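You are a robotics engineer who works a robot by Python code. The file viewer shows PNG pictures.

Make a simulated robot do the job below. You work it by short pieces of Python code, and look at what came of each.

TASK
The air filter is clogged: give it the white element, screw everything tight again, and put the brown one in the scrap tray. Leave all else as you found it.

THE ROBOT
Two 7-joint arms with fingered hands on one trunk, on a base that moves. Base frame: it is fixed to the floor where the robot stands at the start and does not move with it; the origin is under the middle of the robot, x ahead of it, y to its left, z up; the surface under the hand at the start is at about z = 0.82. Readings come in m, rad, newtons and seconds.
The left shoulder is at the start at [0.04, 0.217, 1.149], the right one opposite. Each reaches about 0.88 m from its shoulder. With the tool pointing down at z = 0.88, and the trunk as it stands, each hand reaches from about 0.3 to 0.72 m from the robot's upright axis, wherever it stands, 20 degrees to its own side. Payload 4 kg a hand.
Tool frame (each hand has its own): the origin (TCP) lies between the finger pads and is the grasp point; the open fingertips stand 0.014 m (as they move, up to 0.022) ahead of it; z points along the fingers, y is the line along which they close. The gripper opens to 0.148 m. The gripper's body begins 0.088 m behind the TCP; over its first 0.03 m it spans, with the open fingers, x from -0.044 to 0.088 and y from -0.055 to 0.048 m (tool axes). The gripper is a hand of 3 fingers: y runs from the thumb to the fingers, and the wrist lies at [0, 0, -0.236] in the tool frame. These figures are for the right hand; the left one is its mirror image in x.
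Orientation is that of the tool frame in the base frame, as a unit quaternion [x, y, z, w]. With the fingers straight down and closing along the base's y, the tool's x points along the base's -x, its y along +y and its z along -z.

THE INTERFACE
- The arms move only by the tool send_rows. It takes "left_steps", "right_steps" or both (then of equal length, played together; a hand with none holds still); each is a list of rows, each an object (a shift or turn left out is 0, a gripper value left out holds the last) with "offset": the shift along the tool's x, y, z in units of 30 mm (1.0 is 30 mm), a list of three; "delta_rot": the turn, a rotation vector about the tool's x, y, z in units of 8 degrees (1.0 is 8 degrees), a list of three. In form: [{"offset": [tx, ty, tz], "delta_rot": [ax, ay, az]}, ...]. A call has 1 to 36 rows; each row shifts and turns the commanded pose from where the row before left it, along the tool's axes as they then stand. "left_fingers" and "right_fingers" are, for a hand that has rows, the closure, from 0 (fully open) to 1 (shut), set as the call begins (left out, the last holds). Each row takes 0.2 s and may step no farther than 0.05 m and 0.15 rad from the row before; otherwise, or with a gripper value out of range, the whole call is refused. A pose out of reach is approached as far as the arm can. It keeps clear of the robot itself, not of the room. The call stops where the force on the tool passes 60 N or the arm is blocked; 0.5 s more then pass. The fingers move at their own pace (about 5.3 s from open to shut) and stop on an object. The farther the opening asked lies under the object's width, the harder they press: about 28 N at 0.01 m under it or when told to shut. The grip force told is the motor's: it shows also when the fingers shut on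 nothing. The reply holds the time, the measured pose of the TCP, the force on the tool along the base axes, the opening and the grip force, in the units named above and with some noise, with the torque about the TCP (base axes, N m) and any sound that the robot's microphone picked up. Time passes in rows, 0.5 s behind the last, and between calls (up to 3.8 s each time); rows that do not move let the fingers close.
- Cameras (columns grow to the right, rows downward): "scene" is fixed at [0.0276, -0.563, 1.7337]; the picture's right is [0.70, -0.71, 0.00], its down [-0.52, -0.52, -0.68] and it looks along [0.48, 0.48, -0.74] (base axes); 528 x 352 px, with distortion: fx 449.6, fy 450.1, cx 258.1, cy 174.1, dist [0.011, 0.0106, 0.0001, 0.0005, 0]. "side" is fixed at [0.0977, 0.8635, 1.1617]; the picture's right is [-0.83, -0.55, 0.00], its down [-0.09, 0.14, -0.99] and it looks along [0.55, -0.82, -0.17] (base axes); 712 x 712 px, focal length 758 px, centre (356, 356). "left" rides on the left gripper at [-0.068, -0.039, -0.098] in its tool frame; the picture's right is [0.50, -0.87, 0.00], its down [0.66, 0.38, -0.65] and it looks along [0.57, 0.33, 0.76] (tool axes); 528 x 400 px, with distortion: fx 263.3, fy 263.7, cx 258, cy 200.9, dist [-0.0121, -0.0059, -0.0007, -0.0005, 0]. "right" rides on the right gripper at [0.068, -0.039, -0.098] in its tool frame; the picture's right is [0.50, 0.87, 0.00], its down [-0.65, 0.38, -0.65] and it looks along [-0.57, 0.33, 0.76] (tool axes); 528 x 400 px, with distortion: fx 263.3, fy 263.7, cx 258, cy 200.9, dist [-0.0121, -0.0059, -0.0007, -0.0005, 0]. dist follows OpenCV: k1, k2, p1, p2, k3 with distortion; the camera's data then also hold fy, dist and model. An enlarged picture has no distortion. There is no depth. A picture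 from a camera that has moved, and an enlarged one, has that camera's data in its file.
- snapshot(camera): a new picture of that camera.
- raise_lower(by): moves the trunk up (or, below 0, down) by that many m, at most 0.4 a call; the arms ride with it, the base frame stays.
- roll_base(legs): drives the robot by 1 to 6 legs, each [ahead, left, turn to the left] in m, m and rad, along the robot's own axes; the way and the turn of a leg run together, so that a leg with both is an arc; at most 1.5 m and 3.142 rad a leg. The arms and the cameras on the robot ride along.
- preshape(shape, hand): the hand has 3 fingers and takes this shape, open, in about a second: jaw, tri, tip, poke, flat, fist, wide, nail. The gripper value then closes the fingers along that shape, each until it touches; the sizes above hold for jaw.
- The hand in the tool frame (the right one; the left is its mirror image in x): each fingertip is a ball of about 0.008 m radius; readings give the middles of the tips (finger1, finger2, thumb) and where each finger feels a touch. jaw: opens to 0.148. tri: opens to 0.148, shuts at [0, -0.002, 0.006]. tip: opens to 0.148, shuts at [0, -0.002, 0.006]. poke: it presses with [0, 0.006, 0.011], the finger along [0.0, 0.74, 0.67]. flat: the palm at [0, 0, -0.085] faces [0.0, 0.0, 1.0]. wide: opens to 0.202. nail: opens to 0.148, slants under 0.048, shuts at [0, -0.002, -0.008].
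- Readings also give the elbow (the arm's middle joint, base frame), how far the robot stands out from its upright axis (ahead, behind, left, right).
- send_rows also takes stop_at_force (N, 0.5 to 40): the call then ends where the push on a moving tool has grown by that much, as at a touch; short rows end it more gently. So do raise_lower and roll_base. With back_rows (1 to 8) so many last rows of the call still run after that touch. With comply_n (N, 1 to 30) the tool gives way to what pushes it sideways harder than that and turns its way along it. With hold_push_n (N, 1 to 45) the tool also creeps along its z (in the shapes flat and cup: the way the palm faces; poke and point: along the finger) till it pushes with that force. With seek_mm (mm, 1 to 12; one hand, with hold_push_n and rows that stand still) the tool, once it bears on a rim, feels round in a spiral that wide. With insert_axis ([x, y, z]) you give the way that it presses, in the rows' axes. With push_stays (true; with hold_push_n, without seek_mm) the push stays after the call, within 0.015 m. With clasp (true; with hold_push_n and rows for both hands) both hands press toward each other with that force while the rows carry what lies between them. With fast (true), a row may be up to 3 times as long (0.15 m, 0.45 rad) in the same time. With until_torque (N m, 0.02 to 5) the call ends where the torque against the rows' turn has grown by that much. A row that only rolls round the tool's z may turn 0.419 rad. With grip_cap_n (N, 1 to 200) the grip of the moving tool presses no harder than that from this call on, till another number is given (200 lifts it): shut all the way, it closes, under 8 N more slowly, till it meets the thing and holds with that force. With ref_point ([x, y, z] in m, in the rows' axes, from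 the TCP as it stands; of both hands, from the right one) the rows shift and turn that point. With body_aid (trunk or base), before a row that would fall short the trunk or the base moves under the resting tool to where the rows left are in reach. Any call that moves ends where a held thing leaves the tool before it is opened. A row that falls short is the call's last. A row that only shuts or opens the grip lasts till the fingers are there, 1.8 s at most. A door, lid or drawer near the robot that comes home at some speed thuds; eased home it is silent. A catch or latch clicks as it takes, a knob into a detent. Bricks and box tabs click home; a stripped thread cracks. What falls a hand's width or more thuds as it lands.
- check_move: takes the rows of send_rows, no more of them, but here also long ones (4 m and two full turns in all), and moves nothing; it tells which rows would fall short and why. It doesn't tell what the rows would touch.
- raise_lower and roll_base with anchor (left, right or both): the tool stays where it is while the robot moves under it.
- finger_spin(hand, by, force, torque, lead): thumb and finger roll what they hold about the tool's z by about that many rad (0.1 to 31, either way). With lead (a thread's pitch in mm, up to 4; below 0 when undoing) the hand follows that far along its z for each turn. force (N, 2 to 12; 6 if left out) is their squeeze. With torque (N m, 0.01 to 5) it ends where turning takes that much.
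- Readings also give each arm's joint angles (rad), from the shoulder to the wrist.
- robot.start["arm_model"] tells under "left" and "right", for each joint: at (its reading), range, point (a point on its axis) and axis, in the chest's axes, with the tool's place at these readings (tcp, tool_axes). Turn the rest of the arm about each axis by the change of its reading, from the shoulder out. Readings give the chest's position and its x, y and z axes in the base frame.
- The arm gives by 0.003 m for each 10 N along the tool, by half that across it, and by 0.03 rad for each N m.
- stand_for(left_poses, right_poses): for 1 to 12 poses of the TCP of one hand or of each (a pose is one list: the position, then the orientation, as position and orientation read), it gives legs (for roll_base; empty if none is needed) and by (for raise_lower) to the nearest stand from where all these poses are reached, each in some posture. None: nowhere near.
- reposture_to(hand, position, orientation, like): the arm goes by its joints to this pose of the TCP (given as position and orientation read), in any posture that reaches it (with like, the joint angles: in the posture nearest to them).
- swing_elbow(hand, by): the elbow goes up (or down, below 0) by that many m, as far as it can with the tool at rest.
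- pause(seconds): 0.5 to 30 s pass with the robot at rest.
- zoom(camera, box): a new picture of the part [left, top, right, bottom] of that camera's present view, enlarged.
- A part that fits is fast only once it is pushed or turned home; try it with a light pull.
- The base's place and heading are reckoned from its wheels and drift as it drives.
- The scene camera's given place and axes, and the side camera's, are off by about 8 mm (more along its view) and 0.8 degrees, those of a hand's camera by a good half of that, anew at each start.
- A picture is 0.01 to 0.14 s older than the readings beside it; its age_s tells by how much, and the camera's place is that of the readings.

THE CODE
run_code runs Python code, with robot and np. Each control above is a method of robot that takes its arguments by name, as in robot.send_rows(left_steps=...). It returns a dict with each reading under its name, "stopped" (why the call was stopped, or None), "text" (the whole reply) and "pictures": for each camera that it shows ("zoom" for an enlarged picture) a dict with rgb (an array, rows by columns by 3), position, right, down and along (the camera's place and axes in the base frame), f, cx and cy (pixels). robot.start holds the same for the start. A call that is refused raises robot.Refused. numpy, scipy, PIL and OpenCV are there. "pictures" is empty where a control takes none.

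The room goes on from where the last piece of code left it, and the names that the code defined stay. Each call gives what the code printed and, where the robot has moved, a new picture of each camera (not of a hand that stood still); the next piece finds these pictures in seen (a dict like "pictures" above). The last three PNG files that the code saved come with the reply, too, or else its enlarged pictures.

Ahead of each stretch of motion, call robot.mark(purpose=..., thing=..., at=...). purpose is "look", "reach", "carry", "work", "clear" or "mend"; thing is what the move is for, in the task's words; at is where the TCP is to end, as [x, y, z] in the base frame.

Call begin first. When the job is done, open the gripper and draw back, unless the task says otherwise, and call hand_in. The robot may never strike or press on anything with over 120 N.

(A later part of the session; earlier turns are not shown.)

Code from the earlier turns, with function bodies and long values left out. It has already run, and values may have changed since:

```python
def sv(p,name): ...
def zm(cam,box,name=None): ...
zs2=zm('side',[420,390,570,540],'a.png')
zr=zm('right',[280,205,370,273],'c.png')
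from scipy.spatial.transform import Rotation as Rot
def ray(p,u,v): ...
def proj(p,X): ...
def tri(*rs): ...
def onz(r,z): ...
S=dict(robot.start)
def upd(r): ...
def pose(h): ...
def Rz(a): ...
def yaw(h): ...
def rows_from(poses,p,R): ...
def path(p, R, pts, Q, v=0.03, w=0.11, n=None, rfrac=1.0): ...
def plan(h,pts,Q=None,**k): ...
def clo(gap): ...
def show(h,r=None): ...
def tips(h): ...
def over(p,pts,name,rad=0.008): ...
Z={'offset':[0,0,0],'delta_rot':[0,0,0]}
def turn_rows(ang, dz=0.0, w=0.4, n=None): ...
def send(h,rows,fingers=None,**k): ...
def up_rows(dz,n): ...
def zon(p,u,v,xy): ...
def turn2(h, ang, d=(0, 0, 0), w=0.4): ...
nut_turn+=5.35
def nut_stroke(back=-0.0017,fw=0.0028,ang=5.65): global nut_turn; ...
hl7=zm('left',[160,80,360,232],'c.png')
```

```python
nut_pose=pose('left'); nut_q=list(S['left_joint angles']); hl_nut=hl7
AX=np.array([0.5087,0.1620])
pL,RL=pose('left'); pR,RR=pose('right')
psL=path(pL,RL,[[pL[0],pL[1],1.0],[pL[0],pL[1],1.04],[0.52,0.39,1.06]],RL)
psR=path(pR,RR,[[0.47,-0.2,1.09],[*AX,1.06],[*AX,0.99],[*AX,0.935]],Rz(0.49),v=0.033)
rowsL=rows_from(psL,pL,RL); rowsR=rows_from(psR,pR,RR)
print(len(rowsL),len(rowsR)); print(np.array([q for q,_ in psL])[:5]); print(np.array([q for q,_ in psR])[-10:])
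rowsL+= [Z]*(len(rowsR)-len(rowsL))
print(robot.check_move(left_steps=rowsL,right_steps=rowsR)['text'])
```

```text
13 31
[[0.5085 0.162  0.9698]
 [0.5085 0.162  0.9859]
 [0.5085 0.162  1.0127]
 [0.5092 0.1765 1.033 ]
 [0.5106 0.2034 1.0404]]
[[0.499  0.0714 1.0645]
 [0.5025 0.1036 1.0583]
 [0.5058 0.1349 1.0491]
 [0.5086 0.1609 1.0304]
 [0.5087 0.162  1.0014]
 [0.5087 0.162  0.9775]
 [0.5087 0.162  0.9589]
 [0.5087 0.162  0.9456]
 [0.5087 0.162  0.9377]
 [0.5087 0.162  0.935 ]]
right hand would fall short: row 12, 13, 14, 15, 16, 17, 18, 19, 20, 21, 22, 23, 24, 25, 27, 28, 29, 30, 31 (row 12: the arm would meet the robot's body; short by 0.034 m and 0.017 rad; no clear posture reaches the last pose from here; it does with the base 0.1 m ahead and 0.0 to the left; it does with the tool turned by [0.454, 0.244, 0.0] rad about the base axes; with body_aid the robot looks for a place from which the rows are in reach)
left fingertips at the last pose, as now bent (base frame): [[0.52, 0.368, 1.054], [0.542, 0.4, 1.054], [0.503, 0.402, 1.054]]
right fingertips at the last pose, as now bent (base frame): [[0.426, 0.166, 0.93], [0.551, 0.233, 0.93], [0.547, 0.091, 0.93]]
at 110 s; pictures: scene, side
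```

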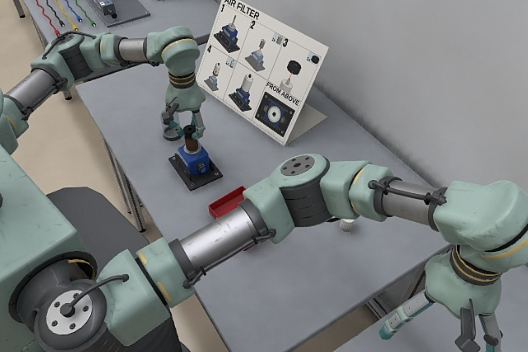

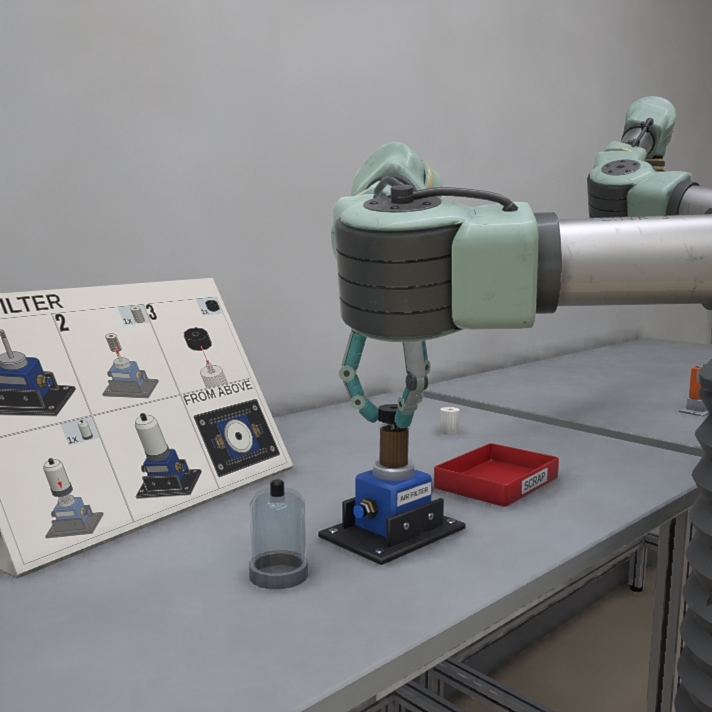

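```python
def PQ(p,a): return [*map(float,p),*map(float,Rz(a).as_quat())]
WH=np.array([0.649,-0.255]); TR=np.array([0.478,-0.056])
print(robot.stand_for(right_poses=[PQ([*AX,0.935],.49),PQ([*AX,1.02],.49)]))
print(robot.stand_for(right_poses=[PQ([*AX,0.935],.49),PQ([*AX,1.02],.49),PQ([*TR,0.86],.49),PQ([*WH,0.853],.49)]))
print(robot.stand_for(right_poses=[PQ([*TR,0.86],.49),PQ([*WH,0.853],.49)]))
AM=robot.start['arm_model']
def fk(h,q,allp=False):
    m=AM[h]; T=np.eye(4); pts=[]
    for i in range(7):
        a=np.array(m['axis'][i]); c=np.array(m['point'][i]); pts.append(T[:3,:3]@c+T[:3,3])
        Rm=Rot.from_rotvec(a/np.linalg.norm(a)*(q[i]-m['at'][i])).as_matrix()
        M=np.eye(4); M[:3,:3]=Rm; M[:3,3]=c-Rm@c; T=T@M
    p=T[:3,:3]@np.array(m['tcp'])+T[:3,3]; Rm=T[:3,:3]@np.array(m['tool_axes']).T
    return (p,Rm,pts) if allp else (p,Rm)
from scipy.optimize import least_squares
def ik(h,p,R,q0,base=(0,0,0),wreg=0.003):
    C=Rot.from_rotvec([0,0,base[2]]).as_matrix(); c=np.array([base[0],base[1],0])+C@np.array(S['chest position'])
    rg=np.array(AM[h]['range'])
    def f(q):
        pp,RR=fk(h,q); return np.r_[c+C@pp-p,0.3*Rot.from_matrix(C@RR@R.as_matrix().T).as_rotvec(),wreg*(q-q0)]
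    s=least_squares(f,np.clip(q0,rg[:,0]+.01,rg[:,1]-.01),bounds=(rg[:,0],rg[:,1]))
    return s.x,np.linalg.norm(s.fun[:6]),c+C@fk(h,s.x,True)[2][3]
print(fk('left',S['left_joint angles'])[0]+S['chest position'],S['left_position'])
rng=np.random.default_rng(0)
for base in [(0,0,0),(0,0,0.26)]:
  for nm,p in [('filter',[*AX,0.935]),('white',[*WH,0.853])]:
    print(base,nm)
    for q0 in [S['right_joint angles'],[1.8,0.3,-1.7,1.3,2.0,1.9,0],[1.8,0.3,-1.7,1.3,-2.0,1.9,0],[1.8,0.3,1.7,1.3,2.0,-1.9,0],[1.2,0,0,1.3,0,2.8,0]]:
        print('  ',ik('right',np.array(p),Rz(.49),np.array(q0,float),base))
```

```text
{'stopped': None, 'text': 'legs: [[0.075, 0.15, 0.0]]\nby: 0.0', 'legs': [[0.075, 0.15, 0.0]], 'by': 0.0, 'pictures': {}}
{'stopped': None, 'text': 'legs: [[0.0, 0.0, 0.524]]\nby: 0.0', 'legs': [[0.0, 0.0, 0.524]], 'by': 0.0, 'pictures': {}}
{'stopped': None, 'text': 'legs: [[0.0, 0.0, 0.524]]\nby: 0.0', 'legs': [[0.0, 0.0, 0.524]], 'by': 0.0, 'pictures': {}}
[0.5051 0.1609 0.9691] [0.5085, 0.162, 0.9644]
(0, 0, 0) filter
   (array([ 1.2677, -0.4014, -0.8397,  0.9363,  2.7881,  2.6777,  0.995 ]), np.float64(0.0013763329854387342), array([ 0.3586, -0.0543,  1.0729]))
   (array([ 1.2767, -0.4014, -0.8531,  0.9246,  2.826 ,  2.6525,  1.0195]), np.float64(0.00019653660672817847), array([ 0.359 , -0.0541,  1.0756]))
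   (array([ 1.577 , -0.2845, -1.5036,  0.9222, -2.259 ,  1.9933,  1.6285]), np.float64(8.063180558861943e-05), array([ 0.3817, -0.0863,  1.1558]))
   (array([ 1.0459, -0.4014,  2.5656,  0.0349,  2.8623, -0.459 , -0.8946]), np.float64(0.42587719698633714), array([ 0.3244, -0.09  ,  0.9578]))
   (array([ 1.2694, -0.4014, -0.8424,  0.9342,  2.7956,  2.6727,  1.0001]), np.float64(0.001139251203320435), array([ 0.3586, -0.0543,  1.0734]))
(0, 0, 0) white
   (array([ 1.3083, -0.2619,  1.1082,  0.8323,  1.3206,  2.0717, -0.1072]), np.float64(0.00017406901355343458), array([ 0.3909, -0.1491,  1.0712]))
   (array([ 1.1583,  0.2509, -0.531 ,  0.8312,  2.8623,  2.3734,  0.3947]), np.float64(5.123881024437462e-05), array([ 0.3782, -0.2936,  1.032 ]))
   (array([ 1.4818,  0.4181, -1.6162,  0.8306, -2.117 ,  1.7582,  0.9516]), np.float64(4.8961649483136266e-05), array([ 0.3842, -0.3385,  1.1196]))
   (array([ 1.6886, -0.2223,  2.2491,  0.8345,  0.6098,  1.415 ,  0.2143]), np.float64(0.0003624834372871452), array([ 0.4006, -0.1599,  1.1754]))
   (array([ 1.1915, -0.1713,  0.691 ,  0.8323,  1.5643,  2.3162, -0.1413]), np.float64(0.000158885406574598), array([ 0.3861, -0.1743,  1.0387]))
(0, 0, 0.26) filter
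   (array([ 1.2448, -0.0289, -0.9217,  1.2951,  2.8623,  2.8623,  1.1157]), np.float64(0.0021154012099929356), array([ 0.4251, -0.0765,  1.0522]))
   (array([ 1.2448, -0.0289, -0.922 ,  1.2954,  2.8623,  2.8623,  1.1162]), np.float64(0.0021114674731502947), array([ 0.4251, -0.0765,  1.0522]))
   (array([ 1.5057,  0.0868, -1.3955,  1.2999, -2.4085,  2.1285,  1.807 ]), np.float64(0.00010318975822745857), array([ 0.4486, -0.1081,  1.1332]))
   (array([ 1.6129, -0.4014,  2.5656,  0.0349, -0.1003,  2.1573,  0.9773]), np.float64(0.07950285548830871), array([0.3933, 0.0115, 1.1408]))
   (array([ 1.2447, -0.0288, -0.9218,  1.2954,  2.8623,  2.8623,  1.1161]), np.float64(0.0021117904157812884), array([ 0.4251, -0.0765,  1.0522]))
(0, 0, 0.26) white
   (array([ 1.0161,  0.0384,  0.6765,  1.239 ,  1.2175,  2.8623, -0.7099]), np.float64(0.00018018136178127943), array([ 0.4147, -0.149 ,  0.9796]))
   (array([ 0.9381,  0.6414, -0.4294,  1.2381,  2.853 ,  2.6298,  0.3832]), np.float64(8.830600734760006e-05), array([ 0.3981, -0.3351,  0.9959]))
   (array([ 1.4574,  0.8844, -1.5862,  1.2379, -2.1431,  1.7508,  1.1565]), np.float64(9.018154749559736e-05), array([ 0.4066, -0.3897,  1.122 ]))
   (array([1.8638, 0.0161, 2.4164, 1.2398, 0.5902, 1.1085, 0.1466]), np.float64(0.00026814997287392055), array([ 0.4443, -0.1337,  1.2355]))
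   (array([ 1.0157,  0.0391,  0.6752,  1.2383,  1.2191,  2.8623, -0.7085]), np.float64(5.777118505042865e-05), array([ 0.4146, -0.1492,  0.9795]))
at 110 s; pictures: scene, side
```

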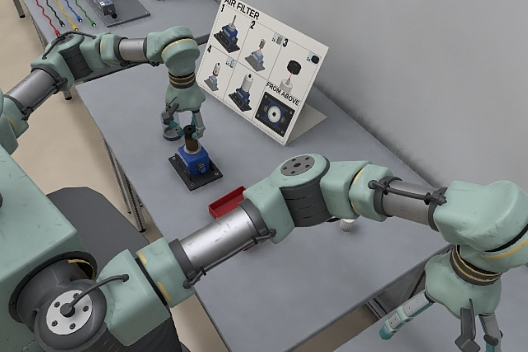

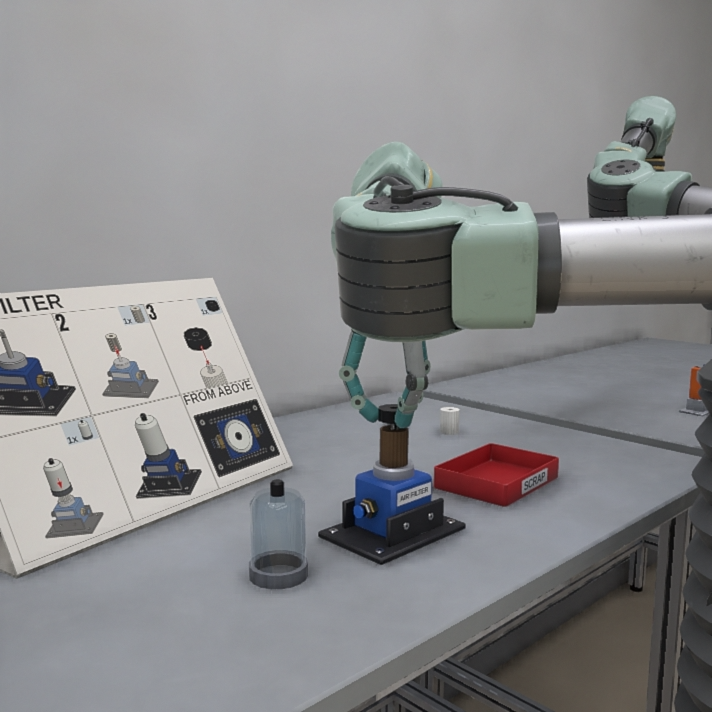

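```python
robot.mark(purpose='carry',thing='nut of the air filter',at=[0.52,0.43,1.06])
r=send('left',plan('left',[[pL[0],pL[1],1.0],[pL[0],pL[1],1.04],[0.52,0.43,1.06]],v=0.025))
print(S['left_joint angles'],S['left_elbow'])
print(robot.stand_for(right_poses=[PQ([*AX,0.935],.49),PQ([*AX,1.02],.49)]))
print(robot.stand_for(right_poses=[PQ([*AX,0.935],.49),PQ([*AX,1.02],.49),PQ([*TR,0.86],.49),PQ([*WH,0.853],.49)]))
print(robot.stand_for(right_poses=[PQ([*TR,0.86],.49),PQ([*WH,0.853],.49)]))
print(robot.check_move(right_steps=rowsR)['text'])
ref_el=zm('side',[335,375,455,495],'a.png'); ref_el_sc=zm('scene',[150,110,238,169],'b.png')
```

```text
left t 114.0 p [0.5224 0.4304 1.0579] yaw -2.163 zax [-0.0018 -0.0009] F [0.7, -0.1, -0.1] T [0.01, 0.0, -0.04] gap 0.0295 gf 20.9 j7 2.063 stop None
    left_touch : [[-0.0156, 0.0083, 0.0049], [0.015, 0.0096, 0.0041], [0.0005, -0.0171, 0.005]]
    left joints allow a turn about the tool's z of : [5.236, -1.222]
[1.862, 0.981, -1.557, 1.356, -2.34, 2.353, 2.063] [0.2603, 0.5026, 1.2148]
{'stopped': None, 'text': 'legs: [[0.075, 0.15, 0.0]]\nby: 0.0', 'legs': [[0.075, 0.15, 0.0]], 'by': 0.0, 'pictures': {}}
{'stopped': None, 'text': 'legs: [[0.0, 0.0, 0.524]]\nby: 0.0', 'legs': [[0.0, 0.0, 0.524]], 'by': 0.0, 'pictures': {}}
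{'stopped': None, 'text': 'legs: [[0.0, 0.0, 0.524]]\nby: 0.0', 'legs': [[0.0, 0.0, 0.524]], 'by': 0.0, 'pictures': {}}
right hand would fall short: row 12, 13, 14, 15, 16, 17, 18, 19, 20, 21, 22, 23, 24, 25, 27, 28, 29, 30, 31 (row 12: the arm would meet the robot's body; short by 0.034 m and 0.017 rad; another posture of the arm reaches the last pose; with body_aid the robot looks for a place from which the rows are in reach)
right fingertips at the last pose, as now bent (base frame): [[0.426, 0.166, 0.93], [0.551, 0.233, 0.93], [0.547, 0.091, 0.93]]
at 114 s; pictures: scene, left, side, a.png, b.png
```

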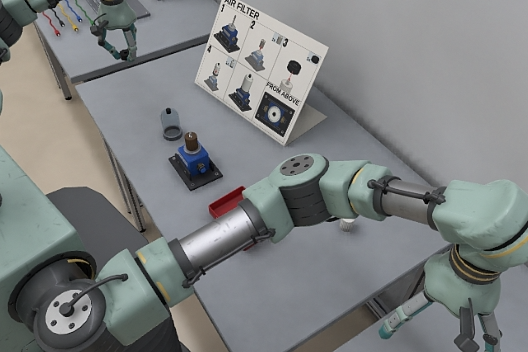

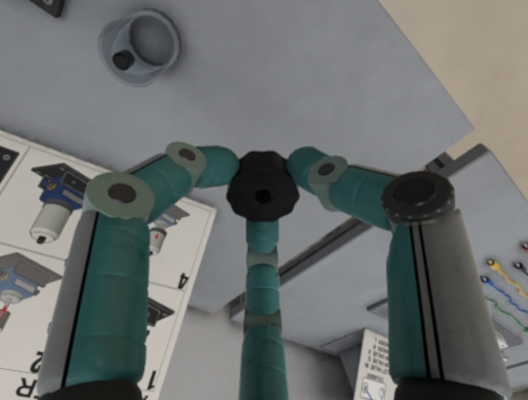

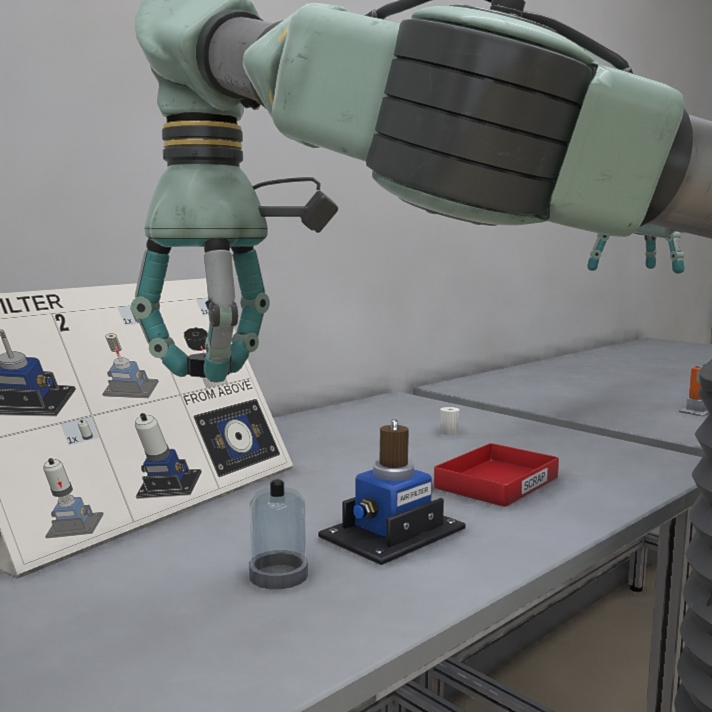

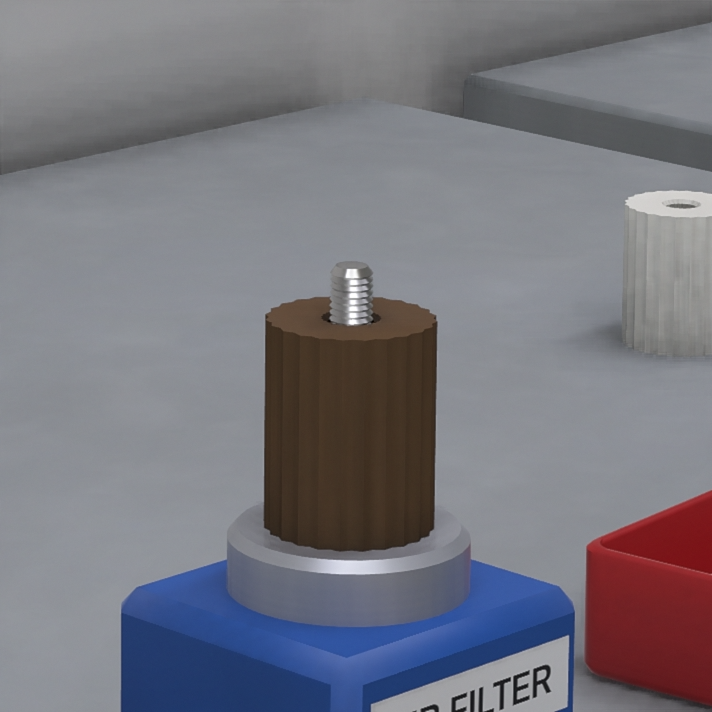

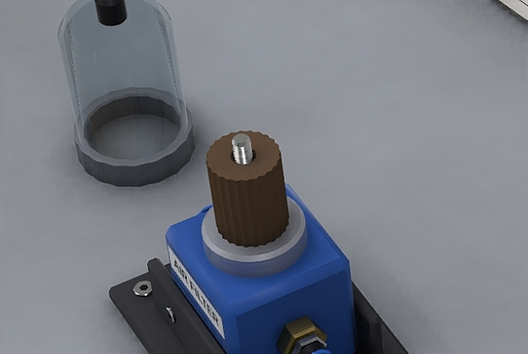

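```python
pR,RR=pose('right')
for nm,p in [('f1.02',[*AX,1.02]),('f1.0',[*AX,1.0]),('f.935',[*AX,.935]),('tray',[*TR,0.86]),('trayhi',[*TR,1.0]),('white',[*WH,0.853]),('whitehi',[*WH,0.93])]:
    t=robot.check_move(right_steps=rows_from([(np.array(p),Rz(.49))],pR,RR))['text']
    print(nm,t.split('\n')[0]); print('    ',robot.stand_for(right_poses=[PQ(p,.49)])['legs'], ik('right',np.array(p),Rz(.49),np.array([1.8,0.3,-1.7,1.3,-2.0,1.9,1.0])))
```

```text
f1.02 right hand would fall short: row 1 (row 1: the arm would meet the robot's body; short by 0.451 m and 0.314 rad; another posture of the arm reaches the last pose; with body_aid the robot looks for a place from which the rows are in reach)
     [[0.075, 0.15, 0.0]] (array([ 1.802 , -0.2959, -1.6049,  0.8603, -1.9994,  2.0102,  1.574 ]), np.float64(4.187327082163469e-05), array([ 0.3715, -0.08  ,  1.2295]))
f1.0 right hand would fall short: row 1 (row 1: the arm would meet the robot's body; short by 0.454 m and 0.314 rad; another posture of the arm reaches the last pose; with body_aid the robot looks for a place from which the rows are in reach)
     [[0.075, 0.15, 0.0]] (array([ 1.7621, -0.2876, -1.6061,  0.8895, -2.0181,  1.9793,  1.6085]), np.float64(3.724494497065222e-05), array([ 0.3755, -0.0828,  1.2164]))
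f.935 right hand would fall short: row 1 (row 1: the arm would meet the robot's body; short by 0.471 m and 0.314 rad; another posture of the arm reaches the last pose; with body_aid the robot looks for a place from which the rows are in reach)
     [[0.075, 0.075, 0.0]] (array([ 1.634 , -0.2742, -1.6214,  0.9396, -2.0808,  1.8868,  1.6881]), np.float64(3.425522733923307e-05), array([ 0.3829, -0.0874,  1.1727]))
tray right hand would fall short: row 1 (row 1: the arm would meet the robot's body; short by 0.254 m and 0.227 rad; another posture of the arm reaches the last pose; with body_aid the robot looks for a place from which the rows are in reach)
     [] (array([ 1.4619,  0.3726, -1.601 ,  1.7227, -2.2569,  1.8376,  1.8548]), np.float64(7.006909084336657e-05), array([ 0.3892, -0.3202,  1.1136]))
trayhi right hand would fall short: row 1 (row 1: the arm would meet the robot's body; short by 0.237 m and 0.227 rad; another posture of the arm reaches the last pose; with body_aid the robot looks for a place from which the rows are in reach)
     [] (array([ 1.7432,  0.3686, -1.5502,  1.7023, -2.0568,  1.9993,  1.76  ]), np.float64(6.007145414186295e-05), array([ 0.386 , -0.3188,  1.2135]))
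white every row is in reach
     [[0.0, 0.0, 0.524]] (array([ 1.5145,  0.4206, -1.714 ,  0.834 , -2.0128,  1.7013,  0.9735]), np.float64(4.674553008546749e-05), array([ 0.385 , -0.3372,  1.1289]))
whitehi every row is in reach
     [[0.0, 0.0, 0.524]] (array([ 1.653 ,  0.4316, -1.7436,  0.863 , -2.0023,  1.8385,  0.921 ]), np.float64(4.7429699388525856e-05), array([ 0.3834, -0.3411,  1.1757]))
at 114 s; pictures: scene, side
```

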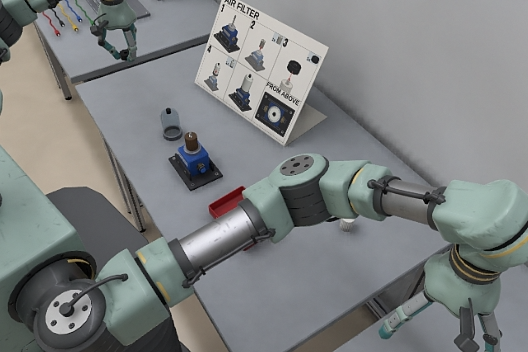

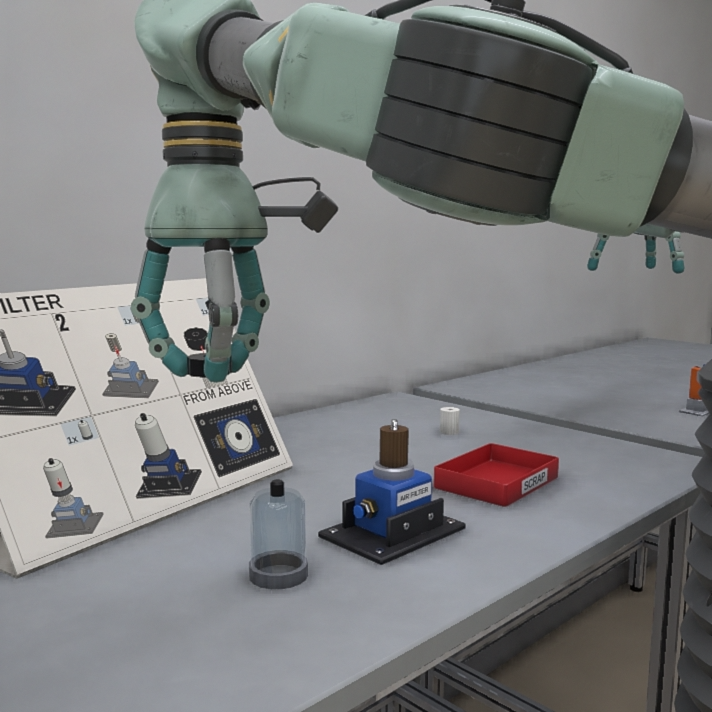

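```python
tp=np.array([0.49,0.0,1.08])
q,e,el=ik('right',tp,Rz(.49),np.array([1.8,0.3,-1.7,1.3,-2.0,1.9,1.0])); print(q,e,el)
robot.mark(purpose='reach',thing='brown element',at=[*AX,0.935])
try:
    r=upd(robot.reposture_to(hand='right',position=tp.tolist(),orientation=Rz(.49).as_quat().tolist(),like=q.tolist()))
    print(r['text'])
    rows=plan('right',[[*AX,1.05],[*AX,0.99],[*AX,0.935]],Rz(.49),v=0.022)
    print(len(rows),robot.check_move(right_steps=rows)['text'])
except robot.Refused as ex: print('refused',ex)
```

```text
[ 1.903   0.1898 -1.548   1.4452 -1.9642  2.0929  1.6469] 4.2174886022872875e-05 [ 0.3837 -0.2546  1.272 ]
clock: 121.5
left_position: [0.5225, 0.4305, 1.0578]
left_orientation: [0.883, 0.47, -0.002, 0.0]
left_ft_force: [-0.1, -0.4, -0.7]
left_wrist_torque: [-0.02, 0.03, 0.0]
left_finger_gap: 0.0299
left_gripper_force: 21.7
left_shape: jaw
left_fingertips: [[-0.0191, 0.0113, 0.0046], [0.0194, 0.0111, 0.0045], [0.0002, -0.0225, 0.0056]]
left_touch: [[-0.0147, 0.0092, 0.0048], [0.0146, 0.0089, 0.0049], [0.0008, -0.0168, 0.0051]]
left_joint angles: [1.859, 0.981, -1.555, 1.36, -2.34, 2.351, 2.068]
left_elbow: [0.259, 0.5067, 1.2159]
right_position: [0.49, -0.0003, 1.0793]
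right_orientation: [-0.242, 0.97, -0.001, -0.001]
right_ft_force: [0.0, 0.4, 0.0]
right_wrist_torque: [-0.04, -0.02, -0.01]
right_finger_gap: 0.1476
right_gripper_force: 0.1
right_shape: jaw
right_fingertips: [[0.0702, 0.0406, 0.0065], [-0.0715, 0.041, 0.0054], [-0.0003, -0.0819, 0.0062]]
right_joint angles: [1.925, 0.197, -1.56, 1.471, -1.937, 2.073, 1.674]
right_elbow: [0.3811, -0.2599, 1.2746]
trunk travel left (down, up): [-0.322, 0.184]
robot x, y, heading: [-0.0017, -0.0011, 0.003]
stands out: [0.582, 0.276, 0.569, 0.317]
chest position: [0.0051, 0.0026, 1.1501]
chest axes: [[1.0, 0.0, -0.0047], [0.0, 1.0, -0.0017], [0.0047, 0.0017, 1.0]]
16 every row is in reach
right fingertips at the last pose, as now bent (base frame): [[0.427, 0.165, 0.93], [0.552, 0.232, 0.93], [0.547, 0.09, 0.93]]
at 122 s; pictures: scene, right, side
```

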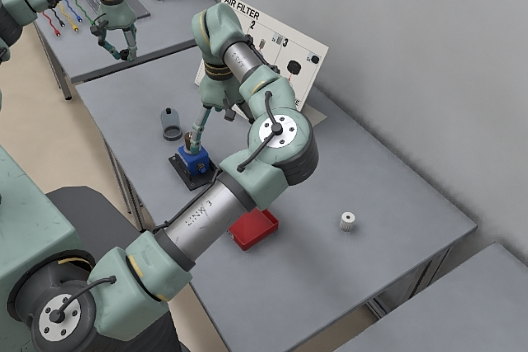

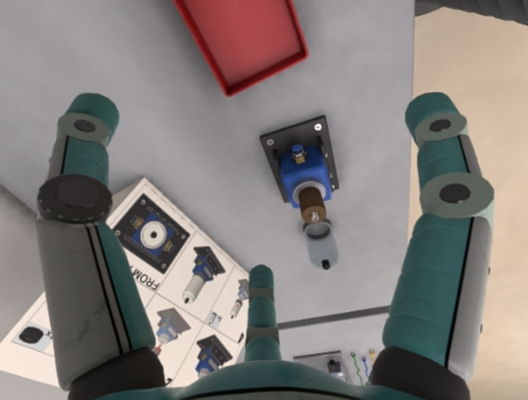

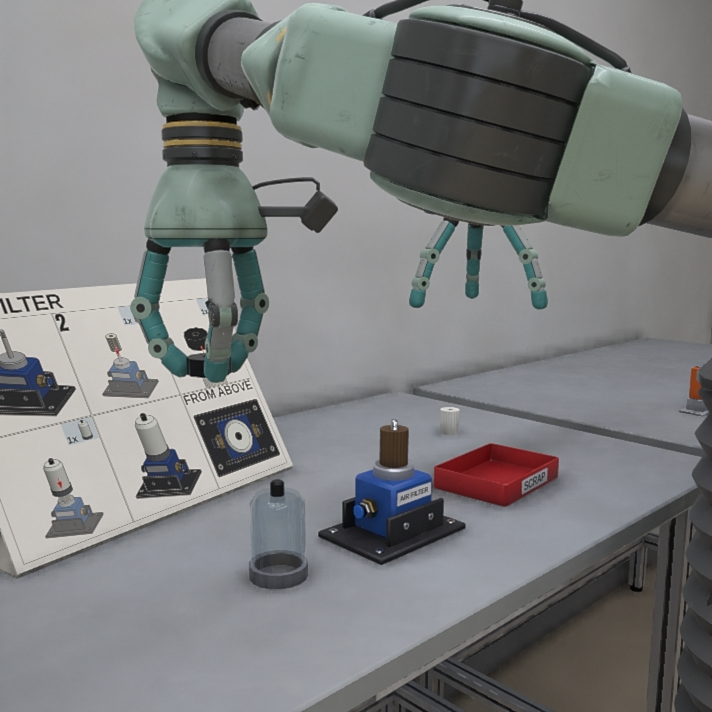

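```python
wsc=zm('scene',[304,190,392,249],'b.png'); tsc=zm('scene',[195,180,315,260]); sv(tsc,'t.png')
r=send('right',rows,fingers=clo(0.052))
print(S['right_joint angles'],S['right_fingertips'])
zz=zm('side',[335,375,455,495],'a.png'); hr1=zm('right',[160,80,360,232],'c.png'); sv(wsc,'b.png')
```

```text
right t 125.3 p [0.5091 0.1627 0.9354] yaw 0.489 zax [-0.0015 -0.0024] F [-0.3, 0.3, 1.1] T [0.02, 0.04, -0.02] gap 0.0512 gf 0.0 j7 1.728 stop None
    right joints allow a turn about the tool's z of : [1.396, -4.712]
[1.67, -0.267, -1.663, 0.972, -2.012, 1.847, 1.728] [[0.0286, 0.0166, 0.0057], [-0.0289, 0.0174, 0.0054], [-0.0003, -0.0339, 0.0055]]
at 125 s; pictures: scene, right, side, a.png, c.png, b.png
```

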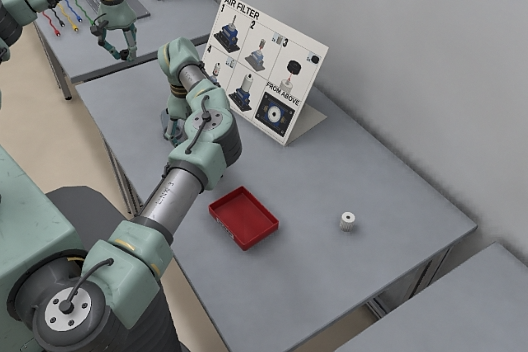

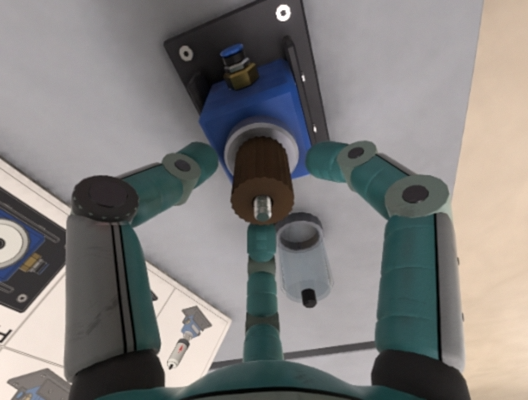

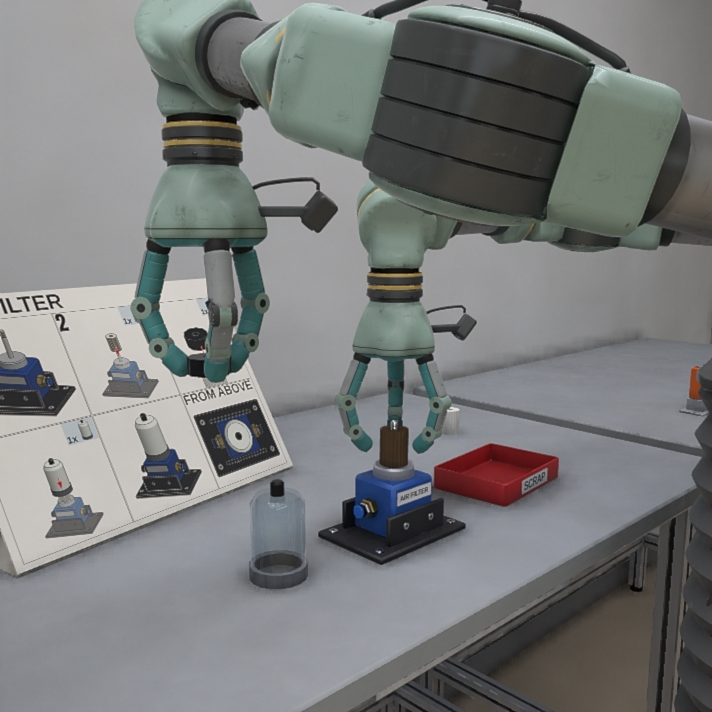

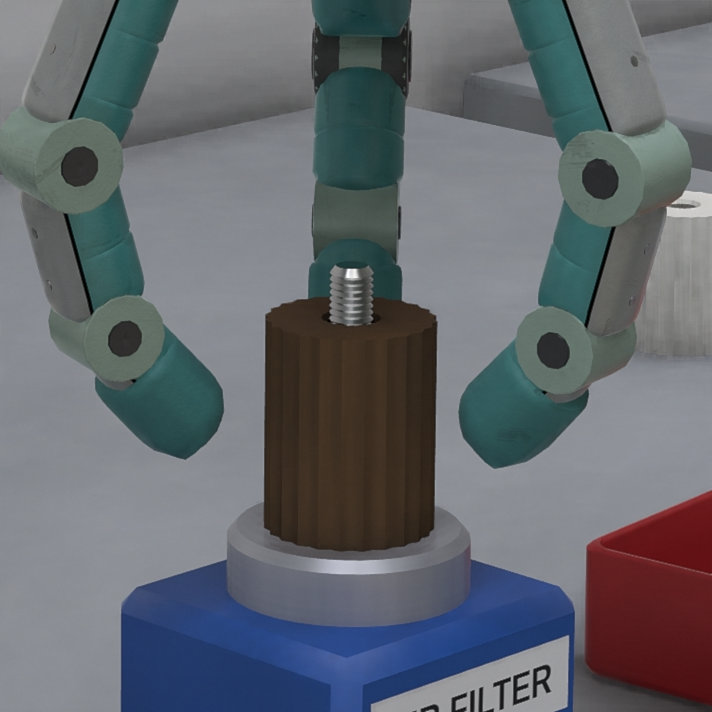

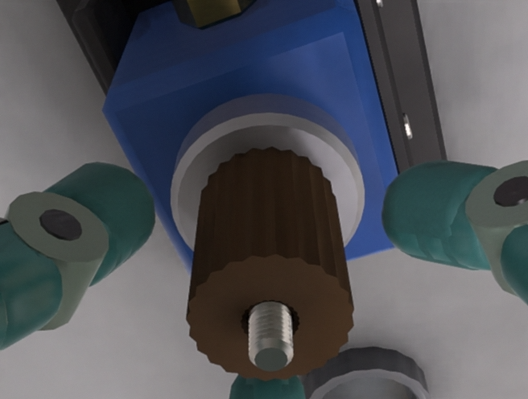

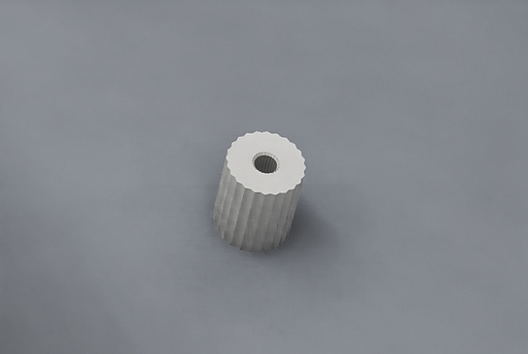

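```python
pr_open=pose('right')
r=send('right',[Z],fingers=clo(0.02),grip_cap_n=14)
print(S['right_fingertips'])
zz=zm('side',[335,375,455,495],'a.png'); hr2=zm('right',[160,80,360,232],'c.png'); pr_el=pose('right')
```

```text
right t 126.2 p [0.5099 0.1625 0.9349] yaw 0.489 zax [-0.0015 -0.0024] F [0.1, -1.0, -0.6] T [0.02, 0.02, 0.0] gap 0.0288 gf 10.1 j7 1.726 stop None
    right_mean force : [-0.12, -0.29, -0.1]
    right_touch : [[0.0139, 0.0082, 0.0056], [-0.0129, 0.0065, 0.0051], [0.0005, -0.0154, 0.005]]
    right joints allow a turn about the tool's z of : [1.396, -4.712]
[[0.0193, 0.0112, 0.006], [-0.018, 0.0102, 0.0048], [0.0006, -0.0209, 0.0049]]
at 126 s; pictures: scene, right, side, a.png, c.png
```

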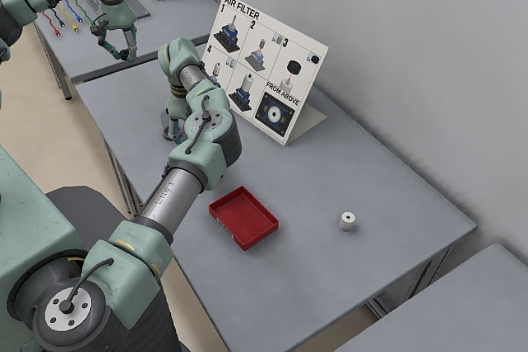

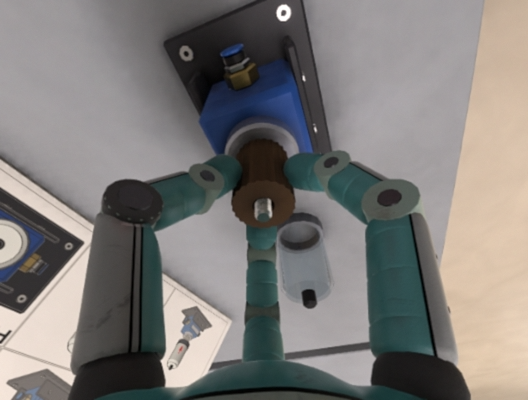

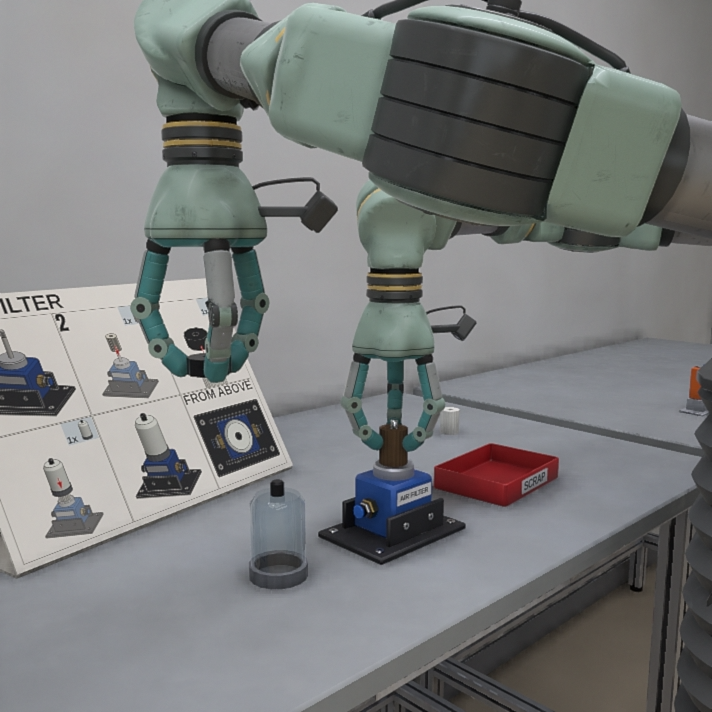

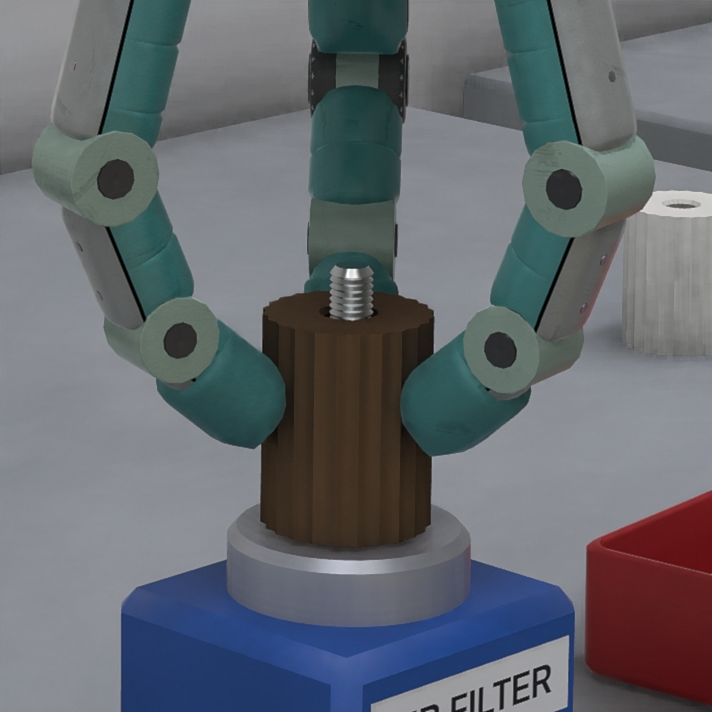

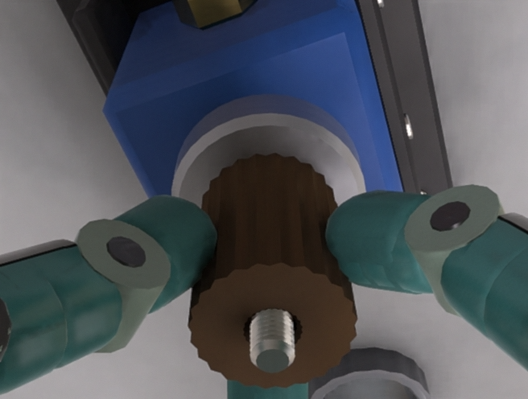

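```python
robot.mark(purpose='carry',thing='brown element',at=[*TR,0.858])
AXR=np.array([0.5085,0.1620])
r=send('right',plan('right',[[*AXR,0.945],[*AXR,1.0]],v=0.009))
zz=zm('side',[335,355,455,475],'a.png'); hr3=zm('right',[160,50,360,202],'c.png'); pr3=pose('right')
tsc=zm('scene',[190,180,310,260],'b.png')
```

```text
right t 128.7 p [0.5068 0.1611 0.9995] yaw 0.489 zax [-0.0015 -0.0024] F [-1.2, 0.5, -0.7] T [-0.03, 0.02, -0.02] gap 0.0288 gf 9.6 j7 1.644 stop None
    right_touch : [[0.0138, 0.0083, 0.0049], [-0.0123, 0.0065, 0.0059], [0.0, -0.015, 0.0054]]
    right joints allow a turn about the tool's z of : [1.396, -4.538]
at 129 s; pictures: scene, right, side, a.png, c.png, b.png
```

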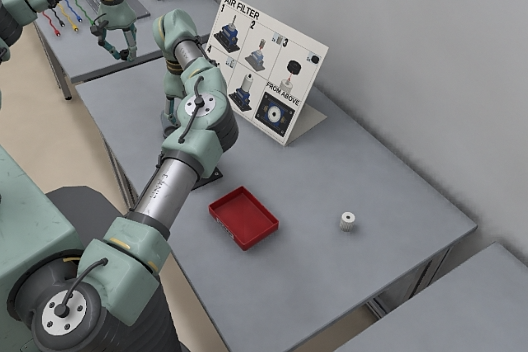

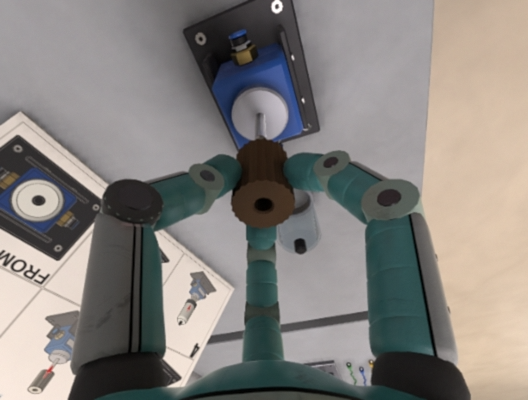

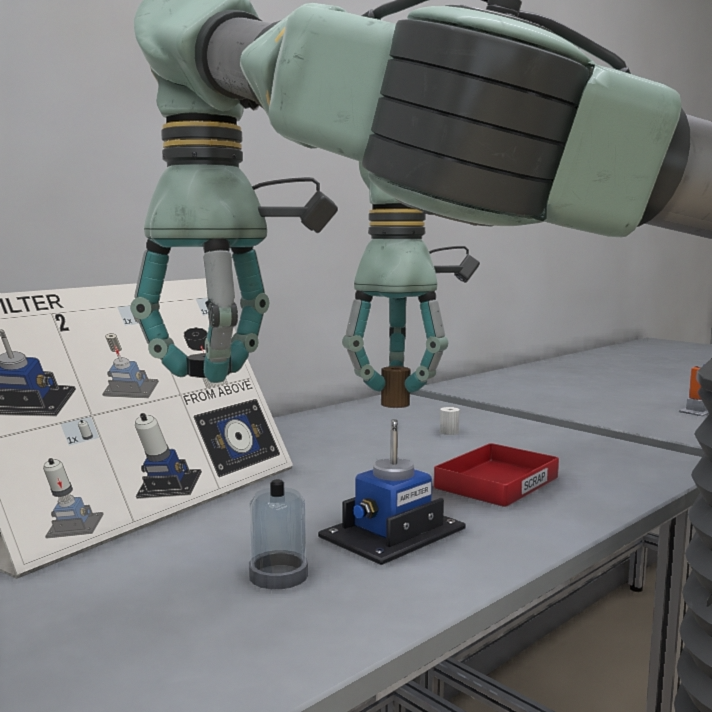

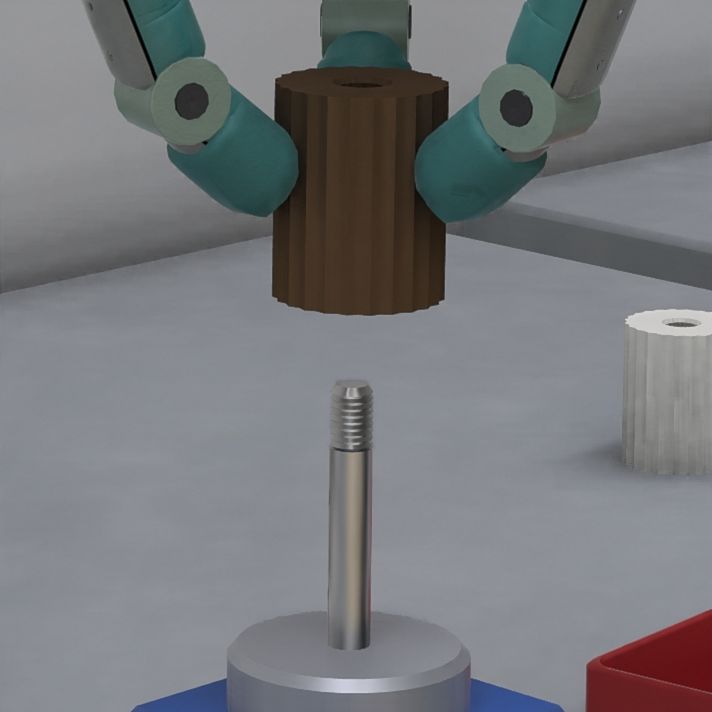

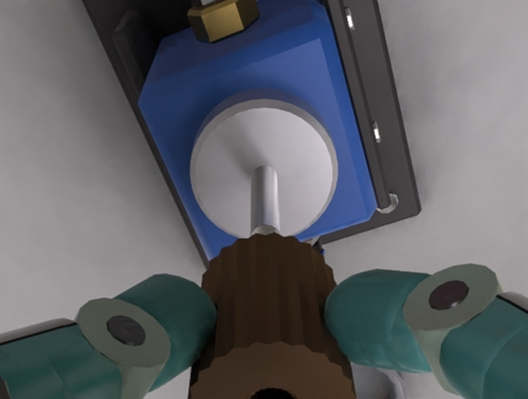

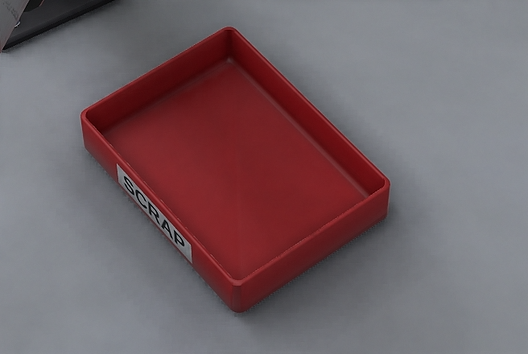

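```python
def rs(p,u,v): return ray(p,u+0.0036*p['f'],v)
def rc(p,u,v): return ray(p,u-0.0008*p['f'],v+0.006*p['f'])
cs=[tri(rs(zs2,*a),rc(tsc,*b)) for a,b in [((68,363),(229,26)),((335,253),(390,182)),((659,318),(238,286)),((407,452),(80,114))]]
for c in cs: print(c)
TR=np.mean([c[0] for c in cs],axis=0)[:2]; print(TR)
w=tri(rs(zs2,142,92),rc(wsc,265,163)); print(w, tri(rs(zs2,142,92),rc(wsc,265,163),ray(zr,272,246)))
robot.mark(purpose='carry',thing='brown element',at=[*TR,0.858])
r=send('right',plan('right',[[*TR,1.01],[*TR,0.87]],Rz(0.49)))
r=send('right',up_rows(-0.024,8),stop_at_force=2.5)
zz=zm('side',[420,380,570,530],'a.png')
```

```text
(array([0.5409, 0.0044, 0.8495]), [0.0004, 0.0004])
(array([ 0.5245, -0.1404,  0.8487]), [0.0008, 0.0008])
(array([ 0.4186, -0.1293,  0.8488]), [0.0005, 0.0005])
(array([0.4358, 0.0177, 0.8482]), [0.0008, 0.0008])
[ 0.4799 -0.0619]
(array([ 0.6471, -0.256 ,  0.8588]), [0.0005, 0.0005]) (array([ 0.6477, -0.2573,  0.8575]), [0.0012, 0.0015, 0.0019])
right t 132.1 p [ 0.4819 -0.0611  0.8707] yaw 0.489 zax [0.0015 0.0024] F [-0.2, 0.1, 0.0] T [0.01, -0.02, 0.03] gap 0.0295 gf 9.8 j7 1.895 stop None
    right_touch : [[0.0131, 0.0081, 0.0053], [-0.0143, 0.0071, 0.0048], [-0.0005, -0.0161, 0.0053]]
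    right joints allow a turn about the tool's z of : [1.571, -5.061]
right t 134.0 p [ 0.4814 -0.0609  0.8541] yaw 0.489 zax [0.0015 0.0024] F [-0.7, -0.3, 0.7] T [-0.02, 0.01, 0.0] gap 0.0292 gf 12.1 j7 1.902 stop stopped in row 7 (right hand): the force on the tool changed by as much as was asked; the commanded pose now lies on the row's line, as far along as the tool got
    right_touch : [[0.0134, 0.0074, 0.0051], [-0.0131, 0.0068, 0.005], [0.0009, -0.0164, 0.0049]]
    right joints allow a turn about the tool's z of : [1.571, -5.061]
    stopped in row 7 (right hand) : the force on the tool changed by as much as was asked; the commanded pose now lies on the row's line, as far along as the tool got
at 134 s; pictures: scene, right, side, a.png
```

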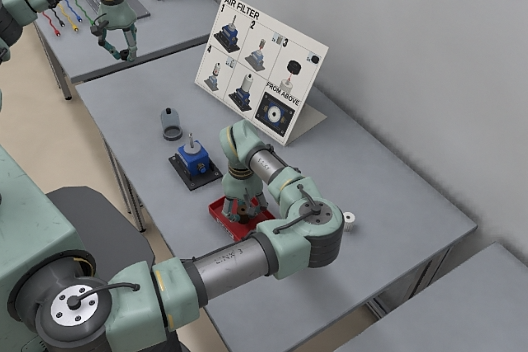

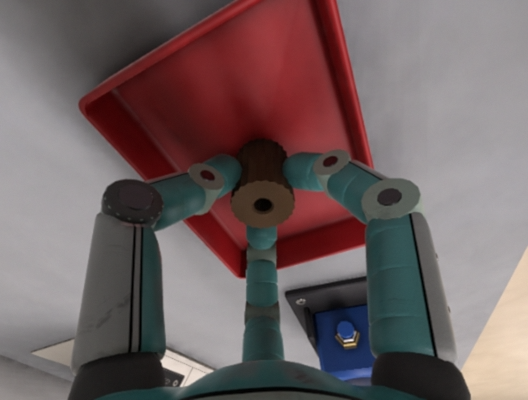

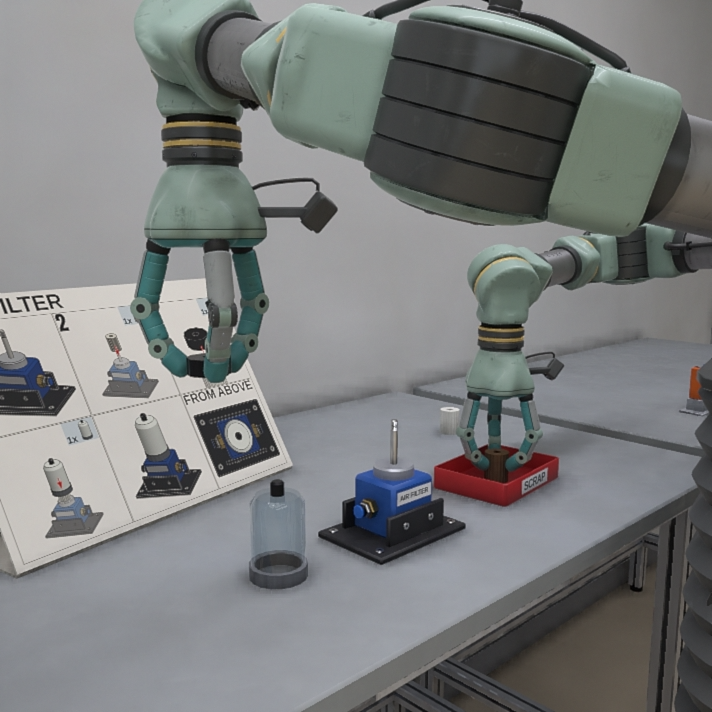

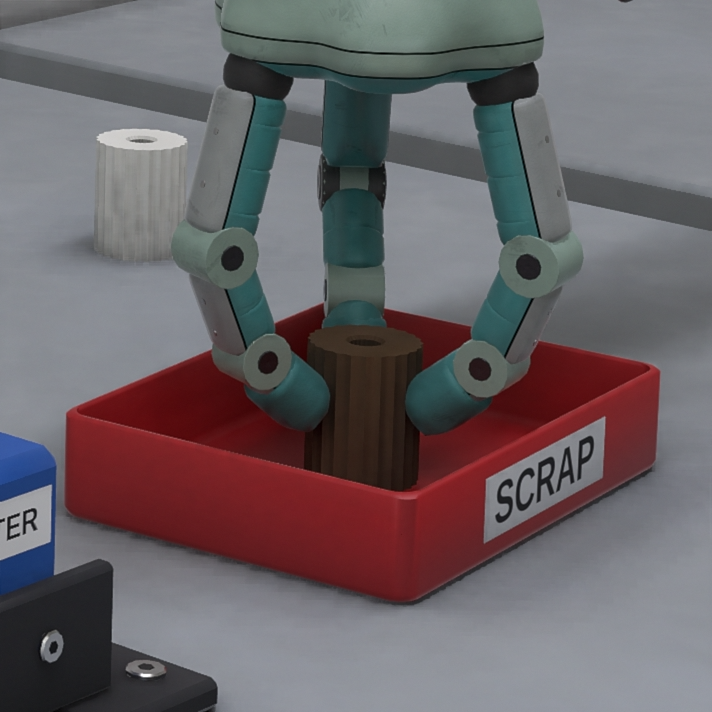

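```python
WH=np.array([0.6472,-0.2565])
robot.mark(purpose='clear',thing='brown element',at=[*TR,0.92])
r=send('right',[Z],fingers=clo(0.05))
robot.mark(purpose='reach',thing='white element',at=[*WH,0.852])
p,R=pose('right')
rows=plan('right',[[p[0],p[1],0.885],[p[0],p[1],0.93],[*WH,0.94],[*WH,0.885]],Rz(0.49))
print(robot.check_move(right_steps=rows)['text'])
r=send('right',rows)
zw=zm('side',[390,350,510,470],'a.png'); hr4=zm('right',[160,60,360,212],'c.png'); pr4=pose('right'); zz=zm('scene',[300,170,420,250],'b.png')
```

```text
right t 135.2 p [ 0.4812 -0.0611  0.854 ] yaw 0.489 zax [0.0015 0.0024] F [-1.0, 0.1, 0.4] T [-0.04, 0.01, 0.01] gap 0.0505 gf 0.1 j7 1.902 stop None
    right_mean force : [0.07, 0.1, 0.1]
    right joints allow a turn about the tool's z of : [1.571, -5.061]
every row is in reach
right fingertips at the last pose, as now bent (base frame): [[0.615, -0.255, 0.88], [0.664, -0.229, 0.88], [0.662, -0.284, 0.88]]
right t 138.6 p [ 0.6483 -0.2564  0.8857] yaw 0.489 zax [-0.001   0.0039] F [0.2, -0.1, 0.6] T [0.01, 0.0, -0.02] gap 0.051 gf 0.0 j7 0.998 stop None
    right joints allow a turn about the tool's z of : [2.094, -4.014]
at 139 s; pictures: scene, right, side, a.png, c.png, b.png
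```

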